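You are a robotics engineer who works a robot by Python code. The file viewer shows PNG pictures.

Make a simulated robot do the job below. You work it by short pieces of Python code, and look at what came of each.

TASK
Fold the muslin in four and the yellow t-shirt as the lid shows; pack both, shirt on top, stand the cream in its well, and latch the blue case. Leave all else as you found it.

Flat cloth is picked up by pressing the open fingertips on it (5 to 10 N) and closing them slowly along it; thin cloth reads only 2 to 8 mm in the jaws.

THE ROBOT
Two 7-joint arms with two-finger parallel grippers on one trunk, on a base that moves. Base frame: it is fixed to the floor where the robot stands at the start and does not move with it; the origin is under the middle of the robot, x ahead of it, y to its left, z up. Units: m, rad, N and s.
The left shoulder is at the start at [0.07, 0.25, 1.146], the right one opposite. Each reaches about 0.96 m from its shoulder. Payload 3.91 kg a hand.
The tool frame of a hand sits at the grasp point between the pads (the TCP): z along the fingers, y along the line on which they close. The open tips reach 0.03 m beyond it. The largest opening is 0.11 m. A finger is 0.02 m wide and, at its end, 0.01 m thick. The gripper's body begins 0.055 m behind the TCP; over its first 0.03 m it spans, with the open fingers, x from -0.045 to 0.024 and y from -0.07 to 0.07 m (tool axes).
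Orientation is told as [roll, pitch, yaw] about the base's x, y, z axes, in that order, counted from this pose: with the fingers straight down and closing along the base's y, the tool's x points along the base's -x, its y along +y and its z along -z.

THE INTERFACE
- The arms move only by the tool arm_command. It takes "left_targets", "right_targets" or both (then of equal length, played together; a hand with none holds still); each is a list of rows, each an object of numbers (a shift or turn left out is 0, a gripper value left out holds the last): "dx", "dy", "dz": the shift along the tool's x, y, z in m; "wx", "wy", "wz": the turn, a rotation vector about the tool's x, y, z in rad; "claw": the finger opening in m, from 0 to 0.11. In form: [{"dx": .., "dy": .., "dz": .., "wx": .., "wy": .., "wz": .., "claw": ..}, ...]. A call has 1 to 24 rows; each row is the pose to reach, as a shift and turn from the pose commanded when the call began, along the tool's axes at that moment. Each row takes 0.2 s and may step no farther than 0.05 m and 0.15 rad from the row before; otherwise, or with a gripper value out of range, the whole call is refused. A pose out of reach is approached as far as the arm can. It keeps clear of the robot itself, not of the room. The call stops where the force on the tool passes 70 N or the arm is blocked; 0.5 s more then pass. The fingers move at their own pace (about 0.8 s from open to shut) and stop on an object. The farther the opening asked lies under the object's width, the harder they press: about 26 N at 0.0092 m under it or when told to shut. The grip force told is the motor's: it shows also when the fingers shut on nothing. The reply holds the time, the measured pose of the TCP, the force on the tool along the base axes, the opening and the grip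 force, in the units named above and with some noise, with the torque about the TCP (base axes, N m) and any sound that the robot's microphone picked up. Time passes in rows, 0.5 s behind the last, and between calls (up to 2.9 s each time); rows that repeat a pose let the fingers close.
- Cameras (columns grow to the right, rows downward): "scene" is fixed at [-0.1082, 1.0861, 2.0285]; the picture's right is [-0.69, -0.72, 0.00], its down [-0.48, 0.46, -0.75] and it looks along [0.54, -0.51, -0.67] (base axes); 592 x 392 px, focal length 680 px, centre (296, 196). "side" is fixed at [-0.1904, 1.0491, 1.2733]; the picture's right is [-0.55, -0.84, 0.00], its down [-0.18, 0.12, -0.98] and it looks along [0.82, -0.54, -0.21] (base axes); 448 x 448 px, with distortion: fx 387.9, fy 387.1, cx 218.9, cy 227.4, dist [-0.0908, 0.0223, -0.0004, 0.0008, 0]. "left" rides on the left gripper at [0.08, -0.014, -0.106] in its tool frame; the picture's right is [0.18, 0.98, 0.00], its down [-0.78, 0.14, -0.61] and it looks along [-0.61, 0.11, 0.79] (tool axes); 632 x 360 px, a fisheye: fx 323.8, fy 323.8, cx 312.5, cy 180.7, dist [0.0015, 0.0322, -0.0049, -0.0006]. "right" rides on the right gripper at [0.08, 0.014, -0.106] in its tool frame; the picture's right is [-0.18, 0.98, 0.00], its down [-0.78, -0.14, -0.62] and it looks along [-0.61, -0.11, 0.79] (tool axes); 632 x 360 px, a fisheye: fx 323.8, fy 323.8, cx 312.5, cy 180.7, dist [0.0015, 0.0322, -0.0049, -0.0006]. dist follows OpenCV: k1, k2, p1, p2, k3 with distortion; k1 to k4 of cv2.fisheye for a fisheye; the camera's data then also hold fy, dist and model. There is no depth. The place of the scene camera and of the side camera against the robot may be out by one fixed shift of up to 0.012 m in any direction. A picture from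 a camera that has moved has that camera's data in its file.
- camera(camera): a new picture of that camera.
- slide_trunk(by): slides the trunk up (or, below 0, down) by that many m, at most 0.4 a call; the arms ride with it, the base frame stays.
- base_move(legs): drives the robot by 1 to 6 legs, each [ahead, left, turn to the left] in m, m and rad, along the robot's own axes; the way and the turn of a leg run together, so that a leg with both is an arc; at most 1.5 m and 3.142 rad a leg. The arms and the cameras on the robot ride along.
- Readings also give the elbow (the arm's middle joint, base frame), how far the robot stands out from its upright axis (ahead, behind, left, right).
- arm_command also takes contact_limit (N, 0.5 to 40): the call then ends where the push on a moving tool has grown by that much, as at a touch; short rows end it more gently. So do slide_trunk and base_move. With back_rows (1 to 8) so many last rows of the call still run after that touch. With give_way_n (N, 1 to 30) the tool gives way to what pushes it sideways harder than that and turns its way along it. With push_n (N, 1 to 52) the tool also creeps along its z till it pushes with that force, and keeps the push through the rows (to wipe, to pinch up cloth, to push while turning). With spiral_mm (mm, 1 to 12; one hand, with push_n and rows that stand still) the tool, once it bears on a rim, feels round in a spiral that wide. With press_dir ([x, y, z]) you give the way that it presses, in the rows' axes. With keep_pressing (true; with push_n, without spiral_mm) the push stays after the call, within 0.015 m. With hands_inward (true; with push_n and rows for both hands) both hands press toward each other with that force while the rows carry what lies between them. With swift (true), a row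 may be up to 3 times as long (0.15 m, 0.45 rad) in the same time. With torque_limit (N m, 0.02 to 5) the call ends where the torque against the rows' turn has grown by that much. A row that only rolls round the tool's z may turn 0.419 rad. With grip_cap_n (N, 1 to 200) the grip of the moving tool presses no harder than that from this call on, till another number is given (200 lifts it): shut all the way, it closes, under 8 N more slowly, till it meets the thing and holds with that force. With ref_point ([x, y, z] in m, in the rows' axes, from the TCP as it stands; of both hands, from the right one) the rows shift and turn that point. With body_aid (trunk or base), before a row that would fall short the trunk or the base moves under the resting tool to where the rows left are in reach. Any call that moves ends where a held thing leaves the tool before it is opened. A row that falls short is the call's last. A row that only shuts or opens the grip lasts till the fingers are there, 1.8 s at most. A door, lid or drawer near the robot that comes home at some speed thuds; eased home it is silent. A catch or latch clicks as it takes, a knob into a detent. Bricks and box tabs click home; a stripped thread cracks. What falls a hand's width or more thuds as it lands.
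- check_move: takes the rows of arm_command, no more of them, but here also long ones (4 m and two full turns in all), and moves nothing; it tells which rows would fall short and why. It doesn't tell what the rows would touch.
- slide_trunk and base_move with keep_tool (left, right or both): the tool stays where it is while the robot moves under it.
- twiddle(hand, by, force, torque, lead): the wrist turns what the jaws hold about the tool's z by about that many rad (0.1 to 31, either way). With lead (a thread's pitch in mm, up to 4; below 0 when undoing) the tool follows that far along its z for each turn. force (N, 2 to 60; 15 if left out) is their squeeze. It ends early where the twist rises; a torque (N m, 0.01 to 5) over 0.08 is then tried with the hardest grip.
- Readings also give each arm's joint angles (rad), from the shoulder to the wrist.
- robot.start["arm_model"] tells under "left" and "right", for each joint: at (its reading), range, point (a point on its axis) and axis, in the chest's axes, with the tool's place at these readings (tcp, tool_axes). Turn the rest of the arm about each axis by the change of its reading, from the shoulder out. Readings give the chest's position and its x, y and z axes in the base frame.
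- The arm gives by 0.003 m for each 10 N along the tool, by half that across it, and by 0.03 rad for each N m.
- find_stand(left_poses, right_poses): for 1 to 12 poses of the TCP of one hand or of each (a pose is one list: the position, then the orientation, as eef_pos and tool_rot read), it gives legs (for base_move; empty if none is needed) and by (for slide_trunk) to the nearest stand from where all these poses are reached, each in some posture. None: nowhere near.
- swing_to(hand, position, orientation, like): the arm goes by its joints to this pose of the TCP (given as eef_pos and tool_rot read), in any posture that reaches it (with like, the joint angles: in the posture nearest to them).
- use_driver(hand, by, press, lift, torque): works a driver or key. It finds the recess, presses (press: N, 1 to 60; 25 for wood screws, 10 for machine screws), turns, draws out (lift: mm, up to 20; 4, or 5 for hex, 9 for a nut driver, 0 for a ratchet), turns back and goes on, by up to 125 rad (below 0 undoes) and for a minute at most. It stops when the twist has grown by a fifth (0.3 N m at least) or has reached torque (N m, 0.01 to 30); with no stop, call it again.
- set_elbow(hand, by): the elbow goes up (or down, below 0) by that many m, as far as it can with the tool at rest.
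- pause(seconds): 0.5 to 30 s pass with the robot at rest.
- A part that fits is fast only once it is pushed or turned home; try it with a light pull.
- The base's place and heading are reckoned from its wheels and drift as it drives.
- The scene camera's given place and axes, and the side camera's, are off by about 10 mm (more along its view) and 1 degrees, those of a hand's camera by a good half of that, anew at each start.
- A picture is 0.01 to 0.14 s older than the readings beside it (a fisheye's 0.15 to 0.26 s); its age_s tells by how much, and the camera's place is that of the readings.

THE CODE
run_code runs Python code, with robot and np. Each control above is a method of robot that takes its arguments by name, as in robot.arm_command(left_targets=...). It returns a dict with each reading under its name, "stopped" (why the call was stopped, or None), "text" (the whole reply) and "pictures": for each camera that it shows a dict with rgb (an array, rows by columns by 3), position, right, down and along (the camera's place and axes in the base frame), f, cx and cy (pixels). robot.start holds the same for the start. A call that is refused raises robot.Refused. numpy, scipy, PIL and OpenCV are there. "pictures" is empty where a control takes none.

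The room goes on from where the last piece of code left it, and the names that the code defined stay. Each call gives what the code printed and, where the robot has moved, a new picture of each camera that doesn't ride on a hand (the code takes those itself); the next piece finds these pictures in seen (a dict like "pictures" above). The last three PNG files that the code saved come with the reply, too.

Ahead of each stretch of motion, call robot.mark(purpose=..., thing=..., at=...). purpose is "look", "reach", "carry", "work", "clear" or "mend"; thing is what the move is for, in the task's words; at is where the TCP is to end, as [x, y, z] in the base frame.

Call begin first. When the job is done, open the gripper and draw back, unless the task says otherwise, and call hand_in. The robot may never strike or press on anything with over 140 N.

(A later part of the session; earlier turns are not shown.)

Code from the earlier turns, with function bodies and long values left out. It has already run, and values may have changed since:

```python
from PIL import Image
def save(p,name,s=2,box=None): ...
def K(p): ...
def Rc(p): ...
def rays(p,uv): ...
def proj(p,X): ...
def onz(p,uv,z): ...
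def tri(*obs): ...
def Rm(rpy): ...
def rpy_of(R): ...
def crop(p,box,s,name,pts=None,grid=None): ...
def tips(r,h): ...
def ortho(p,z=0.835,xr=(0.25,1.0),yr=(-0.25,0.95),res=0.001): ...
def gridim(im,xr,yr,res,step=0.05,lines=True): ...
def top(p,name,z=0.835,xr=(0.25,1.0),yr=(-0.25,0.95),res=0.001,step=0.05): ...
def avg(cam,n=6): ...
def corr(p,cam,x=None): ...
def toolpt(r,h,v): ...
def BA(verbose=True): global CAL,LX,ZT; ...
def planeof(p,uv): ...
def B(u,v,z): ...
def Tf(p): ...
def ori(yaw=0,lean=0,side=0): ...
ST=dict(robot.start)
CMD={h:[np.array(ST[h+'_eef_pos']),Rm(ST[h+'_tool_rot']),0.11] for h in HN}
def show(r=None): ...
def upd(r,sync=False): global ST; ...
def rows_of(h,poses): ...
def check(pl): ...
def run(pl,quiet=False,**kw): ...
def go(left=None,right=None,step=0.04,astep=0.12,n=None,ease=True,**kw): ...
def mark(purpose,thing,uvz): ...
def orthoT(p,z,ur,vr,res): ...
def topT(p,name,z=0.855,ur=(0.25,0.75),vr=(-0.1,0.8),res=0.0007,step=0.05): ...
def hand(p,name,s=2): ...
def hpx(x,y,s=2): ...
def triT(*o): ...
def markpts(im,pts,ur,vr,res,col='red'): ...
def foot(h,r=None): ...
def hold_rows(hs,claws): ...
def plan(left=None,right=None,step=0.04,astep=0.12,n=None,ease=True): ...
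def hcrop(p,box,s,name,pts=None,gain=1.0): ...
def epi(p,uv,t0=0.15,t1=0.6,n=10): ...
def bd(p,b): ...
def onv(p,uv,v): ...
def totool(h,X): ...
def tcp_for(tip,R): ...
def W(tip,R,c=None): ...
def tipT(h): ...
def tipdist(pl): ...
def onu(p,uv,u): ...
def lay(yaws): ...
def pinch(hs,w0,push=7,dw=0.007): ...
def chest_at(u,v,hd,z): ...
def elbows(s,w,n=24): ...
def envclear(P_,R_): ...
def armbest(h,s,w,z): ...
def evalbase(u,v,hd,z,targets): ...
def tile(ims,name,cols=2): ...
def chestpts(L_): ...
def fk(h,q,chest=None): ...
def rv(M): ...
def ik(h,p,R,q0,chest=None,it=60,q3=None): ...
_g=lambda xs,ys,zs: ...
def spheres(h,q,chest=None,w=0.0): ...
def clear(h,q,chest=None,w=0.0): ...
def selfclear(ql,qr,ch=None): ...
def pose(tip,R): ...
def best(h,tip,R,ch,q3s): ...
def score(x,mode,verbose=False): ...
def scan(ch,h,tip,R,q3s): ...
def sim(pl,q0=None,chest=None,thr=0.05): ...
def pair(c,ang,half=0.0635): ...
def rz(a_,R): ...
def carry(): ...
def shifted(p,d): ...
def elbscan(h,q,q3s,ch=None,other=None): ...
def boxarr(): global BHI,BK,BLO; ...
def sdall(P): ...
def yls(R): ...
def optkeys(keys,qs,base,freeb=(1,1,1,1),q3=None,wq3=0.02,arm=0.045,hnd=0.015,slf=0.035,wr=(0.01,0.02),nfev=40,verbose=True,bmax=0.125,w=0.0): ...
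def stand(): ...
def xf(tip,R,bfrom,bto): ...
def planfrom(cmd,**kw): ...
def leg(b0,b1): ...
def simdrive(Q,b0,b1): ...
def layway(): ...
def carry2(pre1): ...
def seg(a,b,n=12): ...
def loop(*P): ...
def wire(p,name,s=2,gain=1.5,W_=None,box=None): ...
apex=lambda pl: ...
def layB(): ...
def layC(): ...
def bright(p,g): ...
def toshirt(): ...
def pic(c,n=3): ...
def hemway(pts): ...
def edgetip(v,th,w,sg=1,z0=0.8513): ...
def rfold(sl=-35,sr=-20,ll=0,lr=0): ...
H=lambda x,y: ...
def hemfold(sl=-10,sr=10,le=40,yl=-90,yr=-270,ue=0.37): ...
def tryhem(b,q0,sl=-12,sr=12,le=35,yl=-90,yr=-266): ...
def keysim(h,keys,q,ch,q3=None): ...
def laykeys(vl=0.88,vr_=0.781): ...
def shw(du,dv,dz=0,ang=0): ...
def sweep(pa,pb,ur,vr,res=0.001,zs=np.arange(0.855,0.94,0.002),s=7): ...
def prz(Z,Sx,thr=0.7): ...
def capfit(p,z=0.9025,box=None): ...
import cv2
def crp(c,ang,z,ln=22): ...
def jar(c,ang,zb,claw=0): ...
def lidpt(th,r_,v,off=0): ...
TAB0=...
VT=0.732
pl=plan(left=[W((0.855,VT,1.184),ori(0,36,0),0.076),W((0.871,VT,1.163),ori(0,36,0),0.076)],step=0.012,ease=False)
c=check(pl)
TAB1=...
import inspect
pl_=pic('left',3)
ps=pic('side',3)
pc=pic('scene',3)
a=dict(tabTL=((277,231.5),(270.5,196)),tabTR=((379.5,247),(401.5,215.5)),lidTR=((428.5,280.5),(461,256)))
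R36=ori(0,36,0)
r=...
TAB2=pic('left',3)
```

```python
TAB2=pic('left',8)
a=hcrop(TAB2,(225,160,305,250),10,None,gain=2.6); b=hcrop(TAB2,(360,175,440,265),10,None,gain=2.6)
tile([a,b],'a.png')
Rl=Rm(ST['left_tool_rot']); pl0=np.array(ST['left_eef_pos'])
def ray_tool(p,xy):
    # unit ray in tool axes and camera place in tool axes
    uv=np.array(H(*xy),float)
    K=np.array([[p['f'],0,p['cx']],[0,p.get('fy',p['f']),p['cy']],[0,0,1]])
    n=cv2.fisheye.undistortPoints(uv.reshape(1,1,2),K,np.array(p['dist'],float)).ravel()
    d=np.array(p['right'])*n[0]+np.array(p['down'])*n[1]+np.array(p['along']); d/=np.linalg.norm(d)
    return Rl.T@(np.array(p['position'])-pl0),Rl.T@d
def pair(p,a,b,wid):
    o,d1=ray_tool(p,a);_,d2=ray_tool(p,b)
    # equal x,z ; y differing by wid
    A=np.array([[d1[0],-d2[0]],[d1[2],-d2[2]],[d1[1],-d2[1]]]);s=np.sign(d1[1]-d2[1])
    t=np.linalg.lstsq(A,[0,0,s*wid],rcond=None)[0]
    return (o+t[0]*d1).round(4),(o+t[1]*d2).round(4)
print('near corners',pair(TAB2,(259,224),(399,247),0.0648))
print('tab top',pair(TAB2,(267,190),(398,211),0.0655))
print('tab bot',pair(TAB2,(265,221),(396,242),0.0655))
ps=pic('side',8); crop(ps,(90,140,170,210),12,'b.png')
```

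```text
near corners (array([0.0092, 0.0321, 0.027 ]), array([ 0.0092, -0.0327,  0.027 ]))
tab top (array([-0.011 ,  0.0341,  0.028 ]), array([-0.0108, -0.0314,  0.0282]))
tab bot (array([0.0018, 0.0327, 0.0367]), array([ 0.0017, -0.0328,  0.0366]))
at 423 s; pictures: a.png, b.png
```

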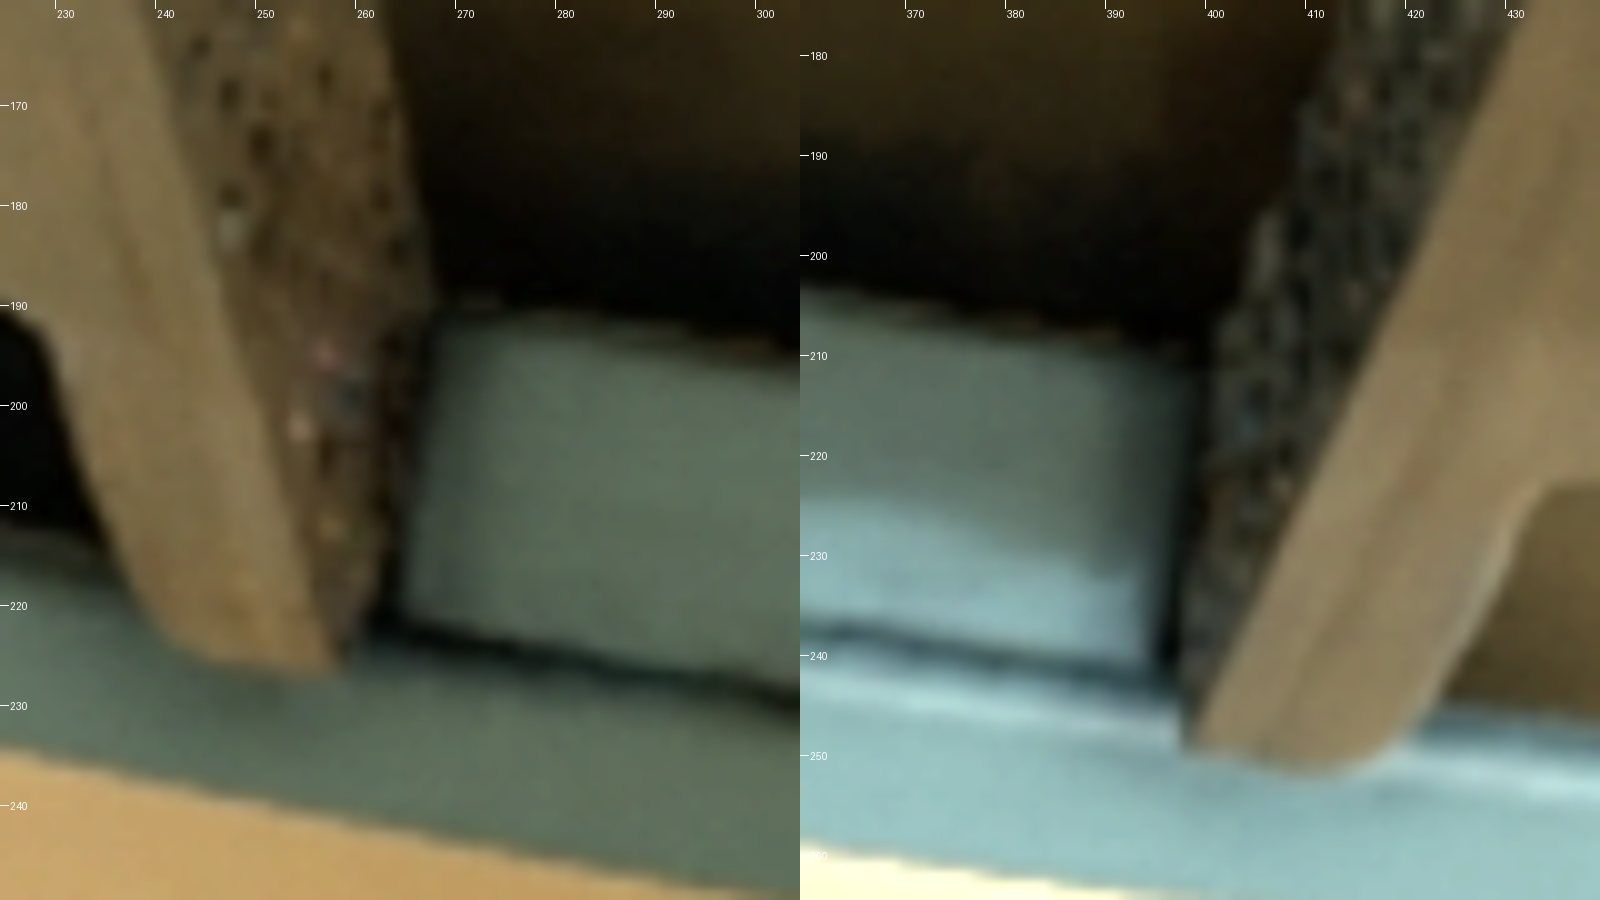

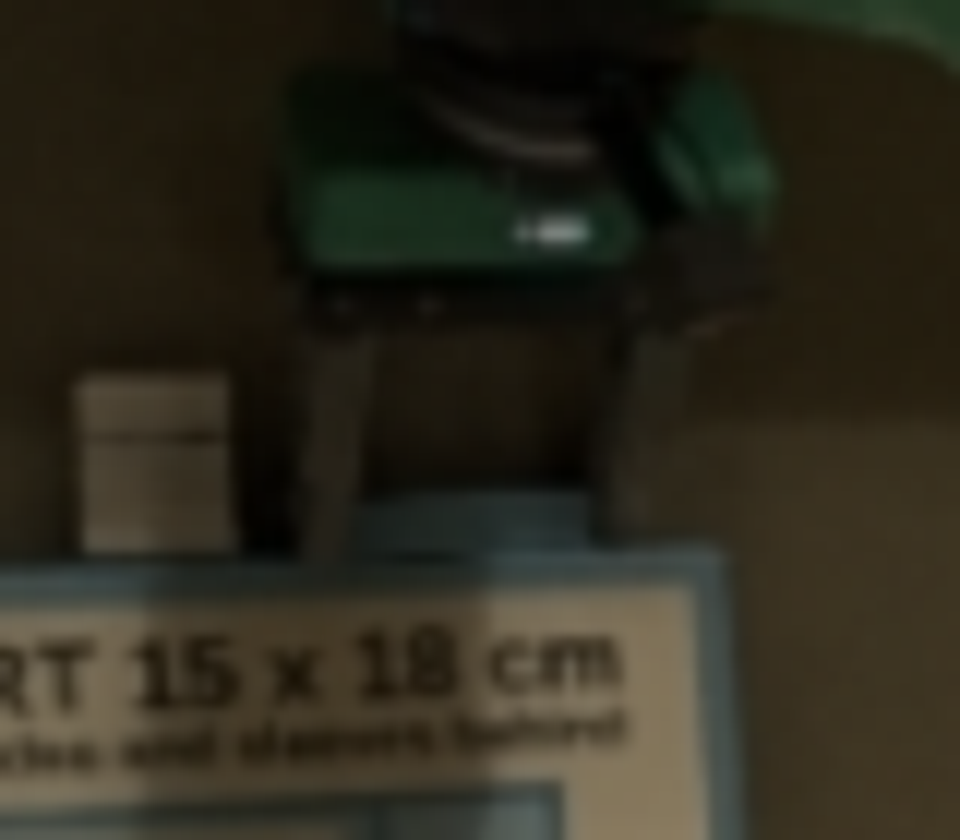

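```python
mark('reach','lid of the blue case (lift tab)',(0.860,0.7306,1.185))
pl=plan(left=[W((0.8803,0.7310,1.1603),R36,0.071)],n=2)
pl['left']=[(CMD['left'][0].copy(),CMD['left'][1].copy(),0.071)]+[(p,R,0.071) for p,R,c in pl['left']]
r=run(pl,contact_limit=4)
print(tipT('left'))
TAB3=pic('left',6)
a=hcrop(TAB3,(215,150,305,250),9,None,gain=2.6); b=hcrop(TAB3,(365,165,455,265),9,None,gain=2.6)
tile([a,b],'a.png')
```

```text
| left joints allow a turn about the tool's z of: [2.793, -3.142]
t 424.4 stopped None
  left uvz [0.8603 0.731  1.186 ] rpyT [ -0.1 -36.1   0. ] w 0.0708 g 0.1 F [-2.7, 0.7, 1.6] elb [0.379 0.672 1.31 ] q [1.63, 0.04, -1.48, 0.48, 1.58, -1.03, -0.11]
  right uvz [0.6693 0.552  1.0125] rpyT [ -3.6  24.  -98.9] w 0.0 g 19.6 F [-0.7, -0.5, 0.1] elb [0.672 0.1   1.179] q [1.27, 0.42, -1.4, 1.55, -1.88, 1.19, 0.22]
[0.8779 0.7309 1.1618]
at 424 s; pictures: scene, side, a.png
```

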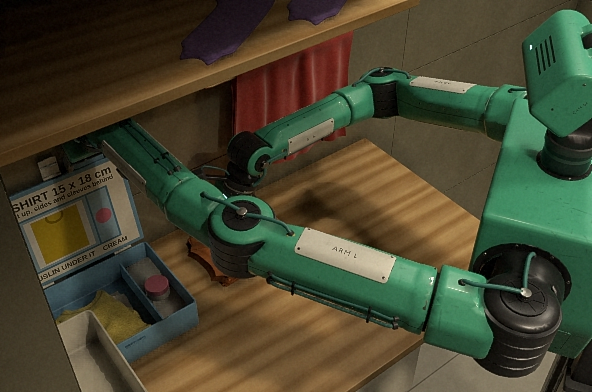

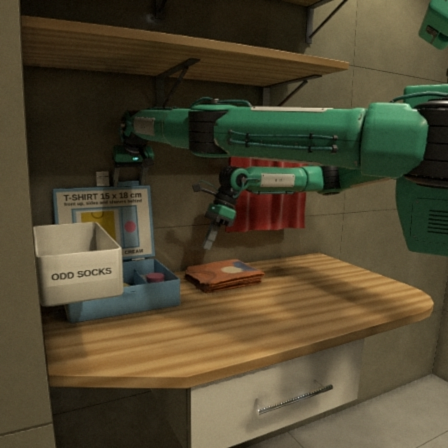

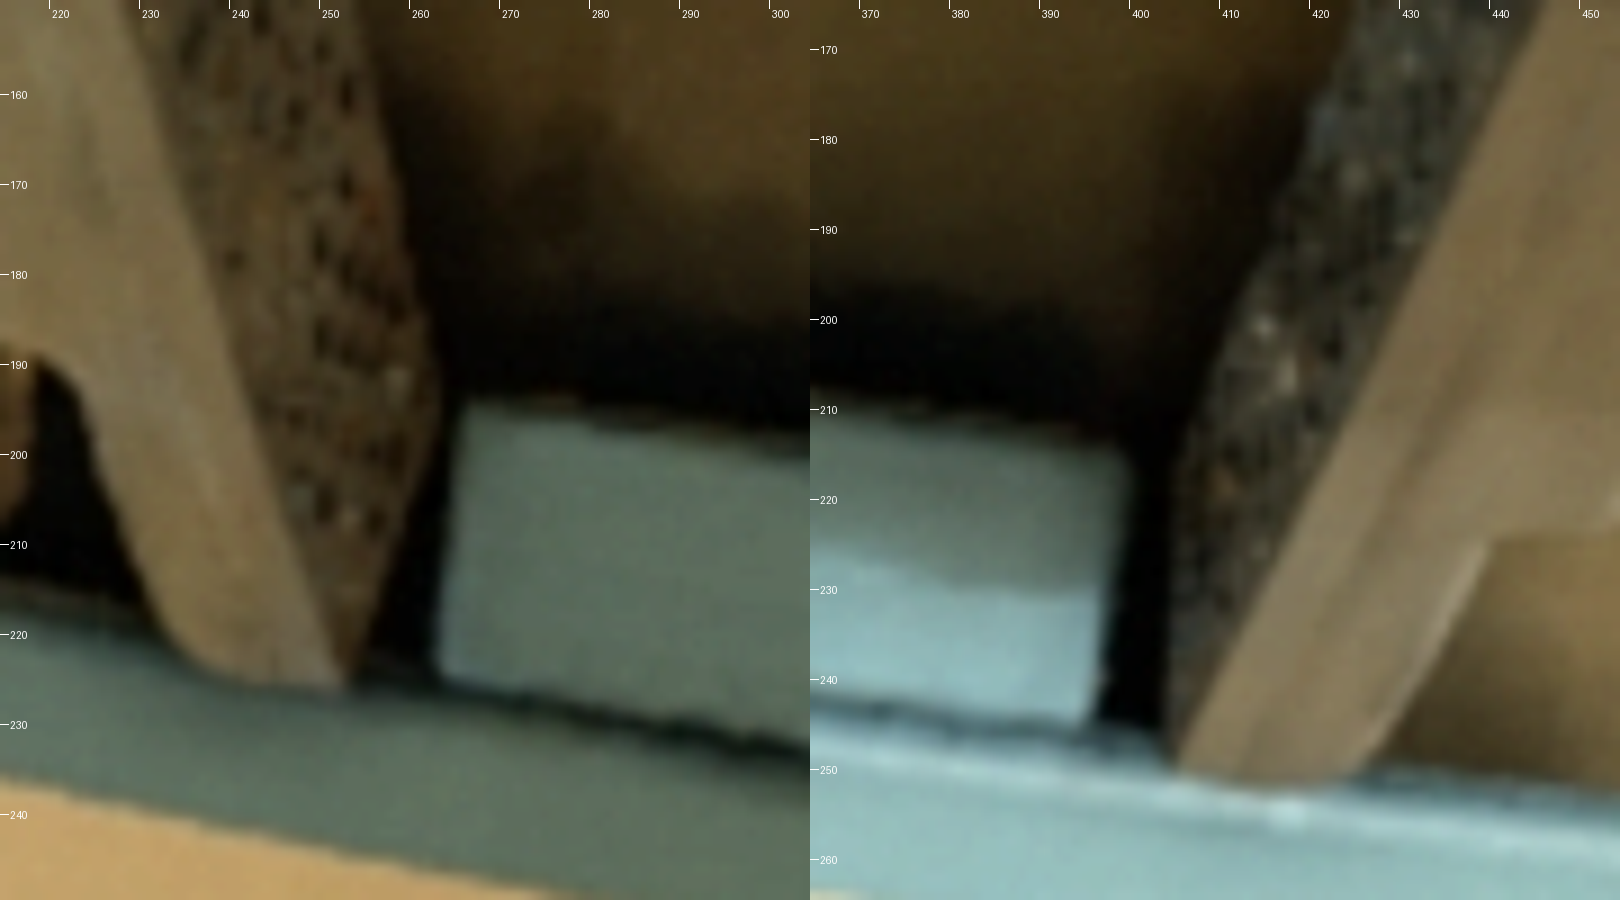

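```python
r=robot.arm_command(left_targets=[{'claw':0.0}],grip_cap_n=14); CMD['left'][2]=0.0; upd(r); show(r)
print(tipT('left'))
TAB4=pic('left',8)
a=hcrop(TAB4,(215,150,305,250),9,None,gain=2.6); b=hcrop(TAB4,(365,165,455,265),9,None,gain=2.6)
tile([a,b],'a.png')
Rl=Rm(ST['left_tool_rot']); pl0=np.array(ST['left_eef_pos'])
print('tab top',pair(TAB4,(266,194.5),(400,215.5),0.0655))
print('tab bot',pair(TAB4,(263,224.5),(396,245),0.0655))
```

```text
t 425.4 stopped None
  left uvz [0.8609 0.7307 1.1863] rpyT [  0.1 -36.    0. ] w 0.0648 g 12.7 F [-2.3, 0.0, 3.2] elb [0.379 0.671 1.31 ] q [1.63, 0.04, -1.48, 0.48, 1.58, -1.04, -0.12]
  right uvz [0.6698 0.5516 1.0125] rpyT [ -3.6  24.1 -98.9] w 0.0 g 18.7 F [-0.5, -0.4, 0.0] elb [0.672 0.1   1.179] q [1.27, 0.42, -1.4, 1.55, -1.88, 1.19, 0.22]
[0.8785 0.7308 1.162 ]
tab top (array([-0.0074,  0.0333,  0.0263]), array([-0.0074, -0.0322,  0.0263]))
tab bot (array([0.0043, 0.0328, 0.0355]), array([ 0.0038, -0.0327,  0.0352]))
at 425 s; pictures: scene, side, a.png
```

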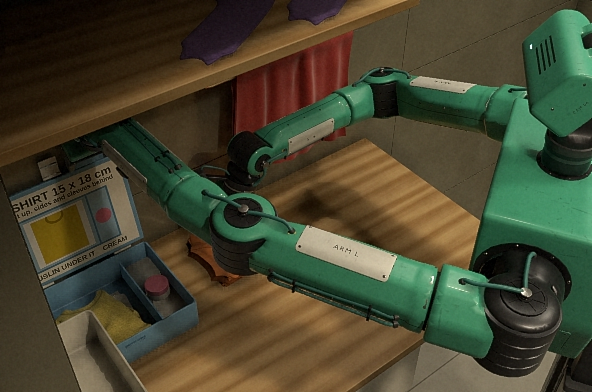

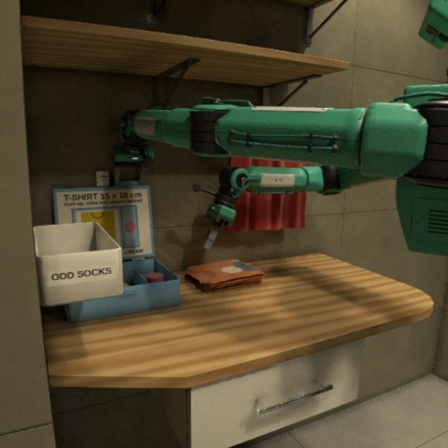

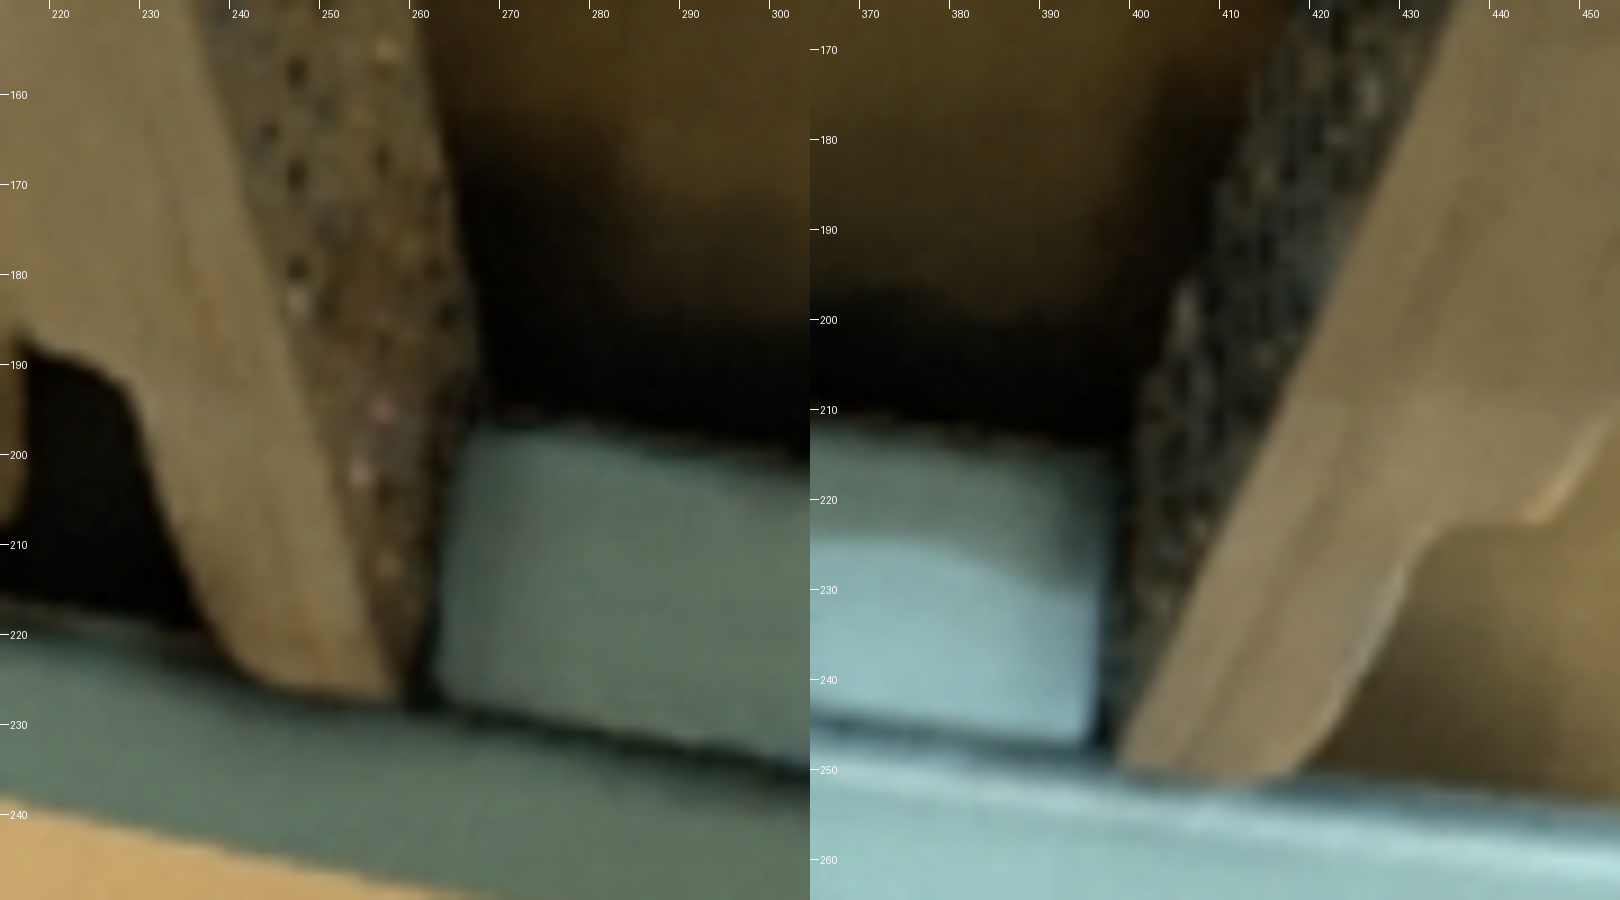

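```python
PV=np.array([-0.005,0,0.028])
HG=np.array([0.831,0.927])
pv0=Tf(toolpt(ST,'left',PV)); print('pivot',pv0)
pvc=Tf(CMD['left'][0]+CMD['left'][1]@PV); print('pivot cmd',pvc)
r0=np.hypot(pv0[0]-HG[0],pv0[2]-HG[1]); th0=np.degrees(np.arctan2(pv0[2]-HG[1],HG[0]-pv0[0])); print(r0,th0)
print('right cam',Tf(toolpt(ST,'right',(0.08,0.014,-0.106))))
def arc(ths,leanf,rf,v=0.7308,c=0.0):
    out=[]
    for t in ths:
        R=ori(0,leanf(t),0); P=lidpt(t,rf(t),v)
        out.append((B(*P)-R@PV,R,c))
    return {'left':out}
leanf=lambda t: np.interp(t,[0,th0],[50,36])
rf=lambda t: r0
def eased(a,b,N,e0=True,e1=True):
    s=np.arange(1,N+1)/N
    if e0 and e1: s=s-0.6*np.sin(2*np.pi*s)/(2*np.pi)
    return a+(b-a)*s
full=arc(eased(th0,1.5,24),leanf,rf)
Q=sim(full); c=check(full)
print([Tf(p).round(3).tolist() for p,R,c_ in full['left'][::4]])
```

```text
pivot [0.8814 0.7308 1.1666]
pivot cmd [0.8832 0.731  1.1649]
0.2448202202977611 101.87593705839578
right cam [0.6949 0.5782 1.1409]
left elbow [0.09 0.85 1.18] q [ 1.18  0.91 -1.62  1.8   0.61 -0.54  0.83] err 0.0002 lim {} {'back': (0.02, 'finger'), 'strut': (0.047, 'wrist'), 'cfront': (0.043, 'finger')}
  self (0.072, 'body', 'cam')
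check: every row is in reach
[[0.854, 0.731, 1.188], [0.811, 0.731, 1.191], [0.729, 0.731, 1.177], [0.635, 0.731, 1.117], [0.579, 0.731, 1.032], [0.564, 0.731, 0.973]]
at 425 s; pictures: scene, side
```

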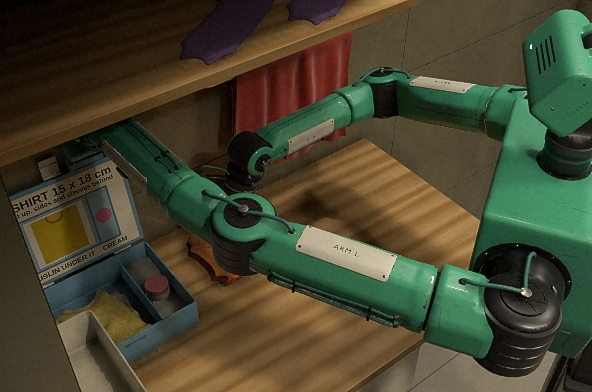

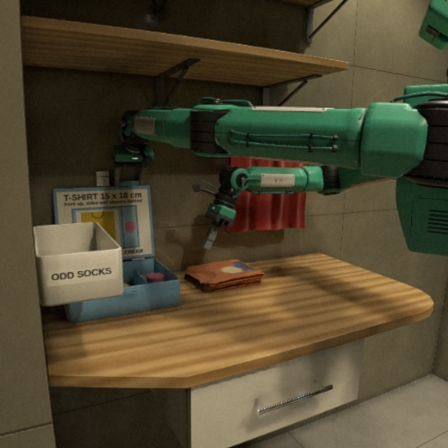

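```python
rf=lambda t: 0.2441
mark('work','lid of the blue case',Tf(arc([1.5],leanf,rf)['left'][0][0]))
r=run(arc(eased(th0,50,12),leanf,rf))
print(Tf(toolpt(ST,'left',PV)))
TAB5=pic('left',4)
hcrop(TAB5,(0,0,632,360),2.4,'a.png',gain=1.6)
a=hcrop(TAB5,(215,150,305,250),9,None,gain=2.2); b=hcrop(TAB5,(365,165,455,265),9,None,gain=2.2)
tile([a,b],'b.png')
```

```text
| left joints allow a turn about the tool's z of: [3.665, -2.618]
t 428.2 stopped None
  left uvz [0.6482 0.73   1.1309] rpyT [ -0.4 -43.5   0.1] w 0.0648 g 12.7 F [0.3, -1.3, -1.7] elb [0.163 0.848 1.292] q [1.59, 0.76, -1.64, 1.68, 1.22, -0.82, 0.53]
  right uvz [0.6697 0.5524 1.0122] rpyT [ -3.6  24.  -98.9] w 0.0 g 18.3 F [-0.5, -0.2, 0.3] elb [0.672 0.1   1.18 ] q [1.27, 0.42, -1.4, 1.55, -1.88, 1.18, 0.22]
[0.6711 0.7298 1.114 ]
at 428 s; pictures: scene, side, a.png, b.png
```

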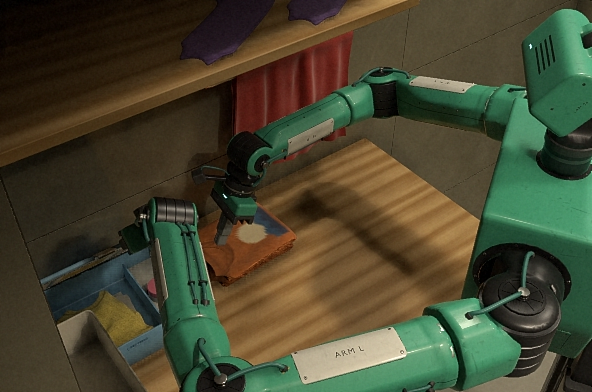

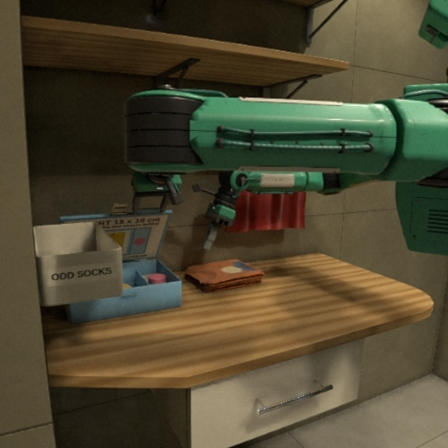

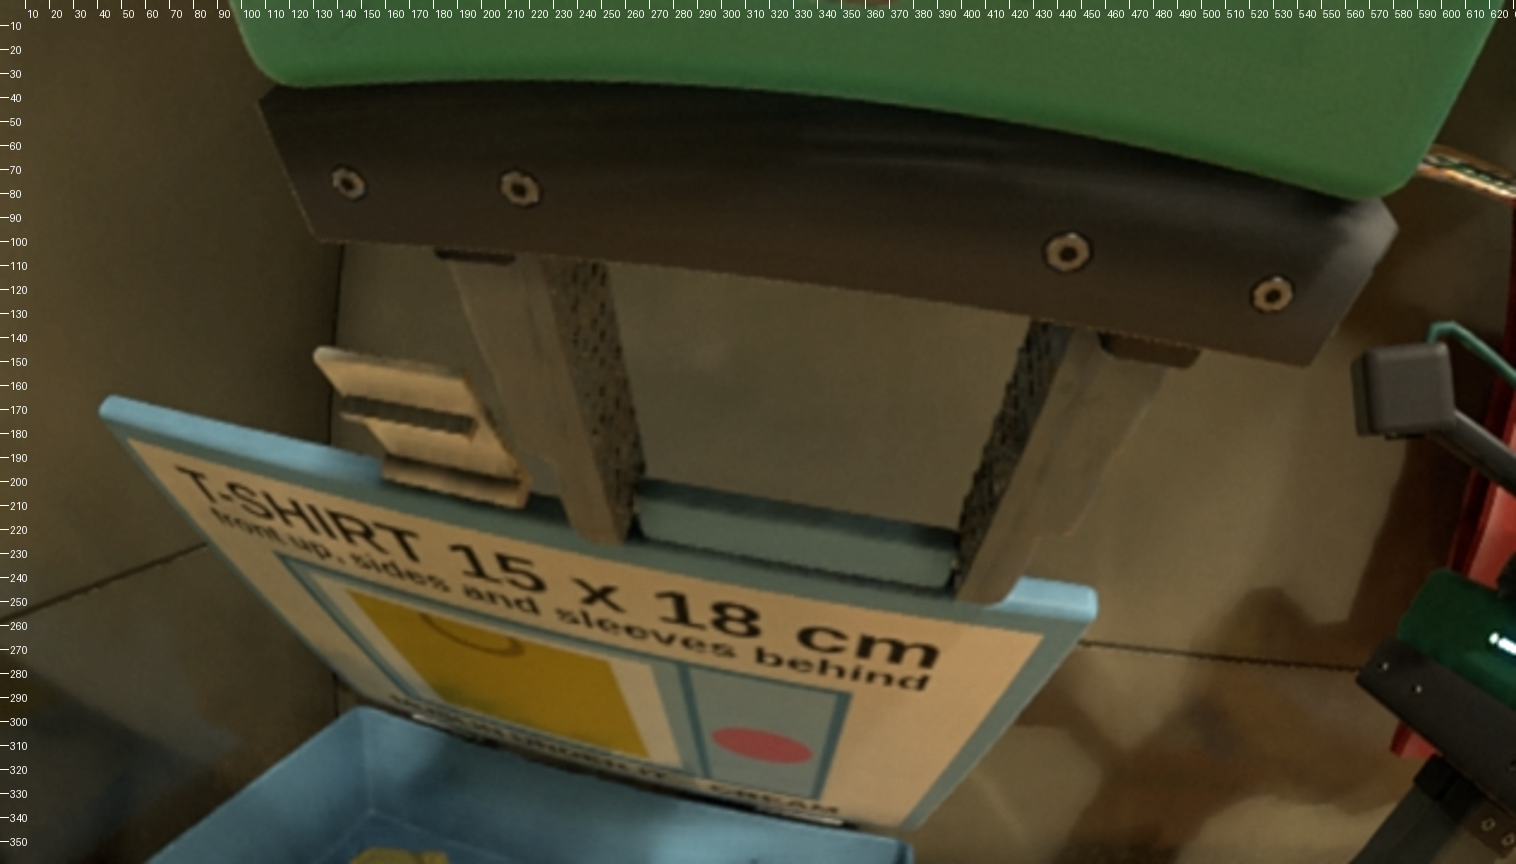

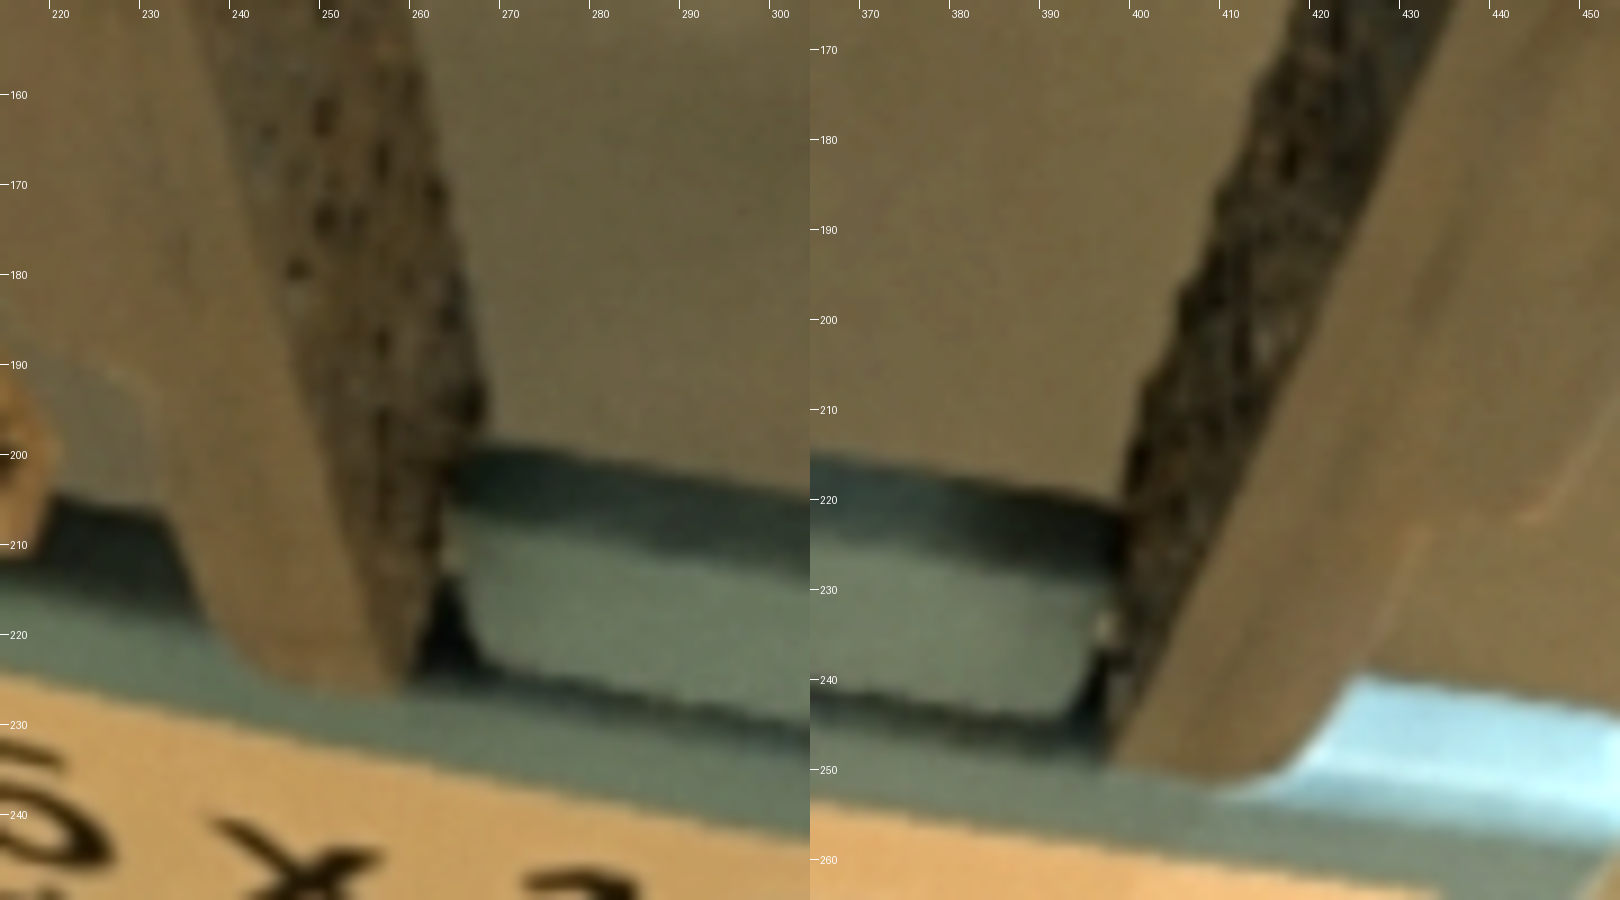

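```python
rf=lambda t: np.interp(t,[0,50],[0.2432,0.2441])
pl=arc(eased(50,5.5,12),leanf,rf)
c=check(pl)
if 'every row' in c['text']:
    r=run(pl)
    print(Tf(toolpt(ST,'left',PV)))
    if not r['stopped'] and np.linalg.norm(r['left_ft_force'])<6 and r['left_width']>0.06:
        r=run(arc([4.2,3.0,2.0,1.0],leanf,rf),contact_limit=3)
        print(Tf(toolpt(ST,'left',PV)))
TAB6=pic('left',4)
hcrop(TAB6,(0,0,632,360),2.4,'a.png',gain=1.6)
ps=pic('side',6); crop(ps,(50,240,230,350),9,'b.png')
```

```text
check: every row is in reach
  | left joints allow a turn about the tool's z of: [5.061, -3.665]
t 431.0 stopped None
  left uvz [0.5621 0.7303 0.9655] rpyT [  0.  -49.6  -0.1] w 0.0648 g 12.3 F [1.7, 1.0, -0.2] elb [0.085 0.858 1.202] q [1.25, 0.92, -1.67, 1.84, 0.63, -0.56, 0.86]
  right uvz [0.6697 0.5533 1.0122] rpyT [ -3.6  24.  -98.9] w 0.0 g 19.0 F [-0.4, -0.1, 0.3] elb [0.672 0.102 1.179] q [1.27, 0.41, -1.4, 1.55, -1.88, 1.19, 0.22]
[0.5867 0.7303 0.9512]
  | left joints allow a turn about the tool's z of: [5.061, -3.665] / stopped in row 4 (left hand): the force on the tool changed by as much as was asked; the commanded pose now lies on the row's line, as far along as the tool got
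t 432.7 stopped stopped in row 4 (left hand): the force on the tool changed by as much as was asked; the commanded pose now lies on the row's line, as far along as the tool got
  left uvz [0.5612 0.7304 0.9482] rpyT [ -0.3 -50.2   0. ] w 0.0648 g 12.6 F [1.4, 1.3, -0.1] elb [0.084 0.855 1.19 ] q [1.2, 0.92, -1.66, 1.82, 0.58, -0.53, 0.88]
  right uvz [0.6695 0.5531 1.0123] rpyT [ -3.6  24.  -98.9] w 0.0 g 19.0 F [-0.2, -0.4, 0.6] elb [0.672 0.102 1.179] q [1.27, 0.41, -1.4, 1.54, -1.88, 1.19, 0.22]
[0.5859 0.7303 0.9341]
at 433 s; pictures: scene, side, a.png, b.png
```

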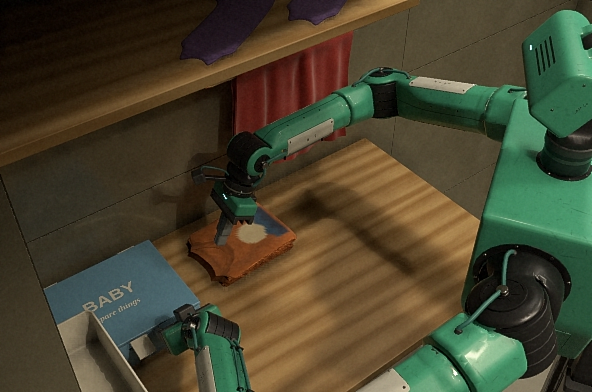

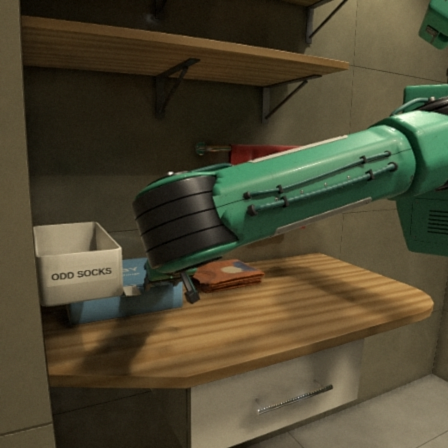

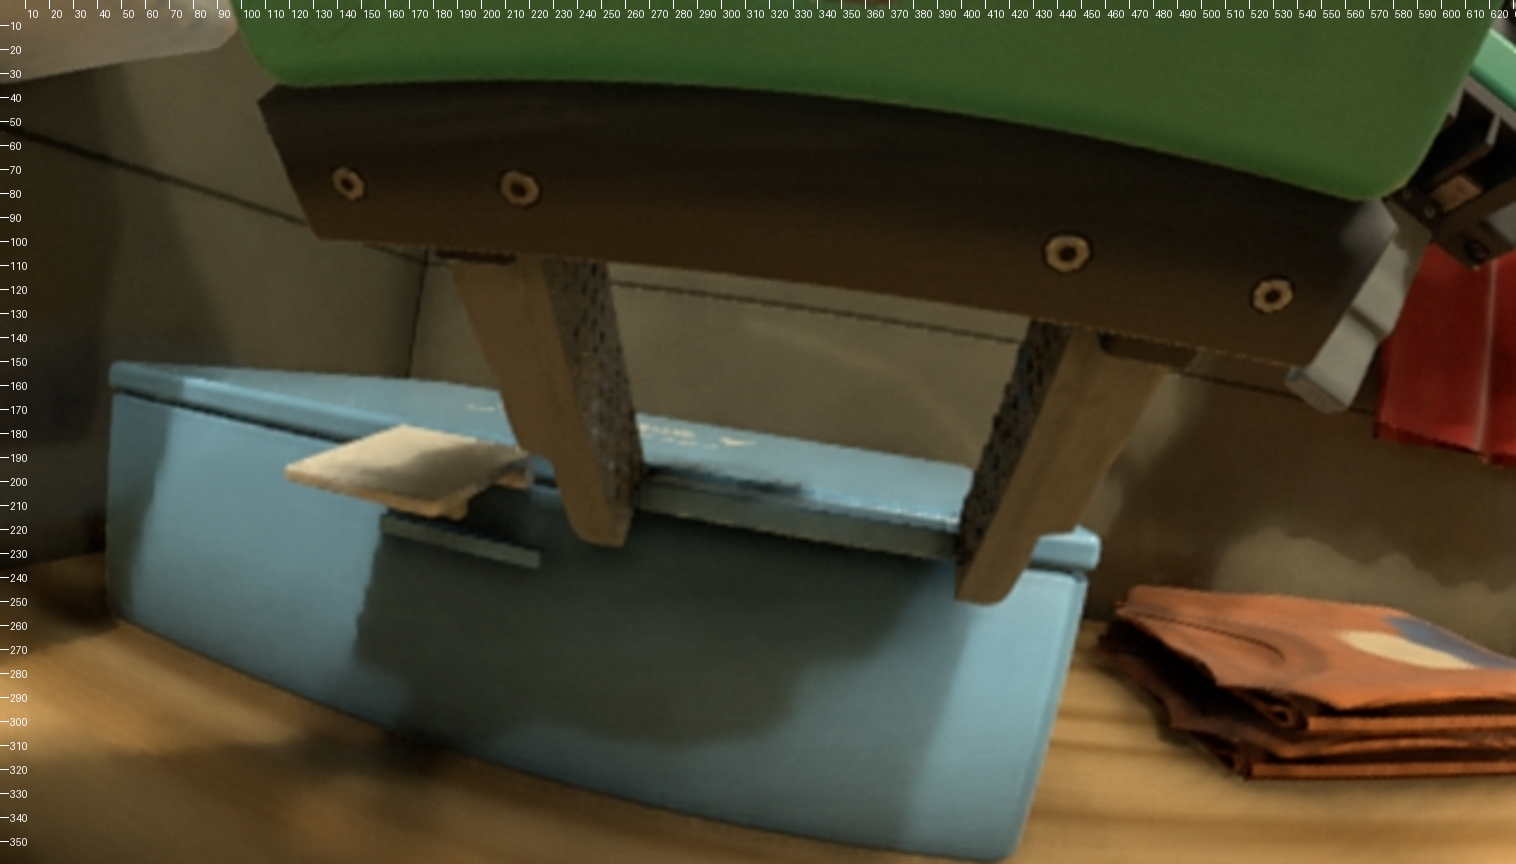

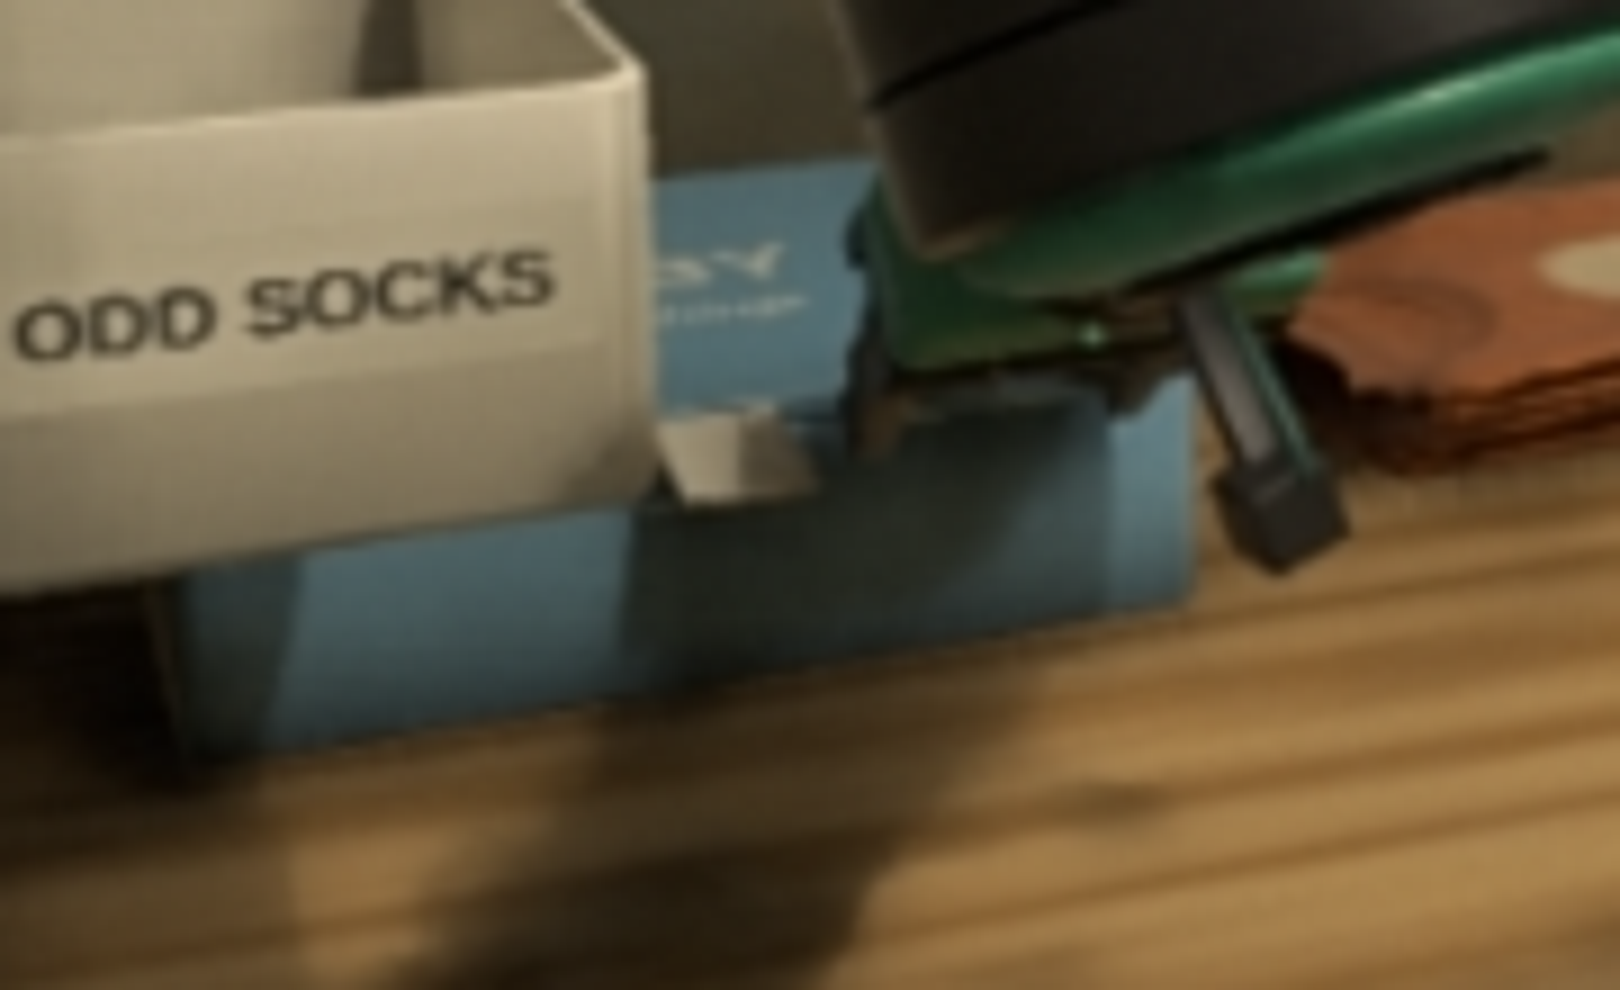

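```python
TAB6=pic('left',8)
hcrop(TAB6,(105,160,245,250),11,'a.png',gain=1.9)
Rl=Rm(ST['left_tool_rot']); pl0=np.array(ST['left_eef_pos'])
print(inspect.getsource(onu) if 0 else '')
print('case bottom R',onz(TAB6,H(421,357),0.851),'L',onz(TAB6,H(46,256),0.851))
for nm,xy in dict(lidL_top=(48,151),lidL_bot=(47,160),rimL=(46,163),lidR_top=(457,223),lidR_bot=(457,236),rimR=(452,239),keepL=(159,213),keepR=(224,230),rootL=(168,177),rootR=(220,189)).items():
    print(nm,onu(TAB6,H(*xy),0.600))
for nm,xy in dict(outL=(120,195),outR=(182,207)).items():
    print(nm,onv(TAB6,H(*xy),0.828 if nm=='outL' else 0.79),onz(TAB6,H(*xy),0.934))
pc=pic('scene',6); crop(pc,(30,225,230,385),8,'b.png')
```

```text
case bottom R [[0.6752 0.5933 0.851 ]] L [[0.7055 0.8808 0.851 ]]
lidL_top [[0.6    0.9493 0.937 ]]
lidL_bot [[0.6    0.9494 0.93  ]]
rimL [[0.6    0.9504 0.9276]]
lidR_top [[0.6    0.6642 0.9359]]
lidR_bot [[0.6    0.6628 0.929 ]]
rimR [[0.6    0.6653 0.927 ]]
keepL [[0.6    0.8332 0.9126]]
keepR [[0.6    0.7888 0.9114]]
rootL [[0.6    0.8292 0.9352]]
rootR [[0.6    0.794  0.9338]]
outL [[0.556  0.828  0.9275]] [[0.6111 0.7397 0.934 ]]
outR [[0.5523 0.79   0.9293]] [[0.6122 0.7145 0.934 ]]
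at 433 s; pictures: a.png, b.png
```

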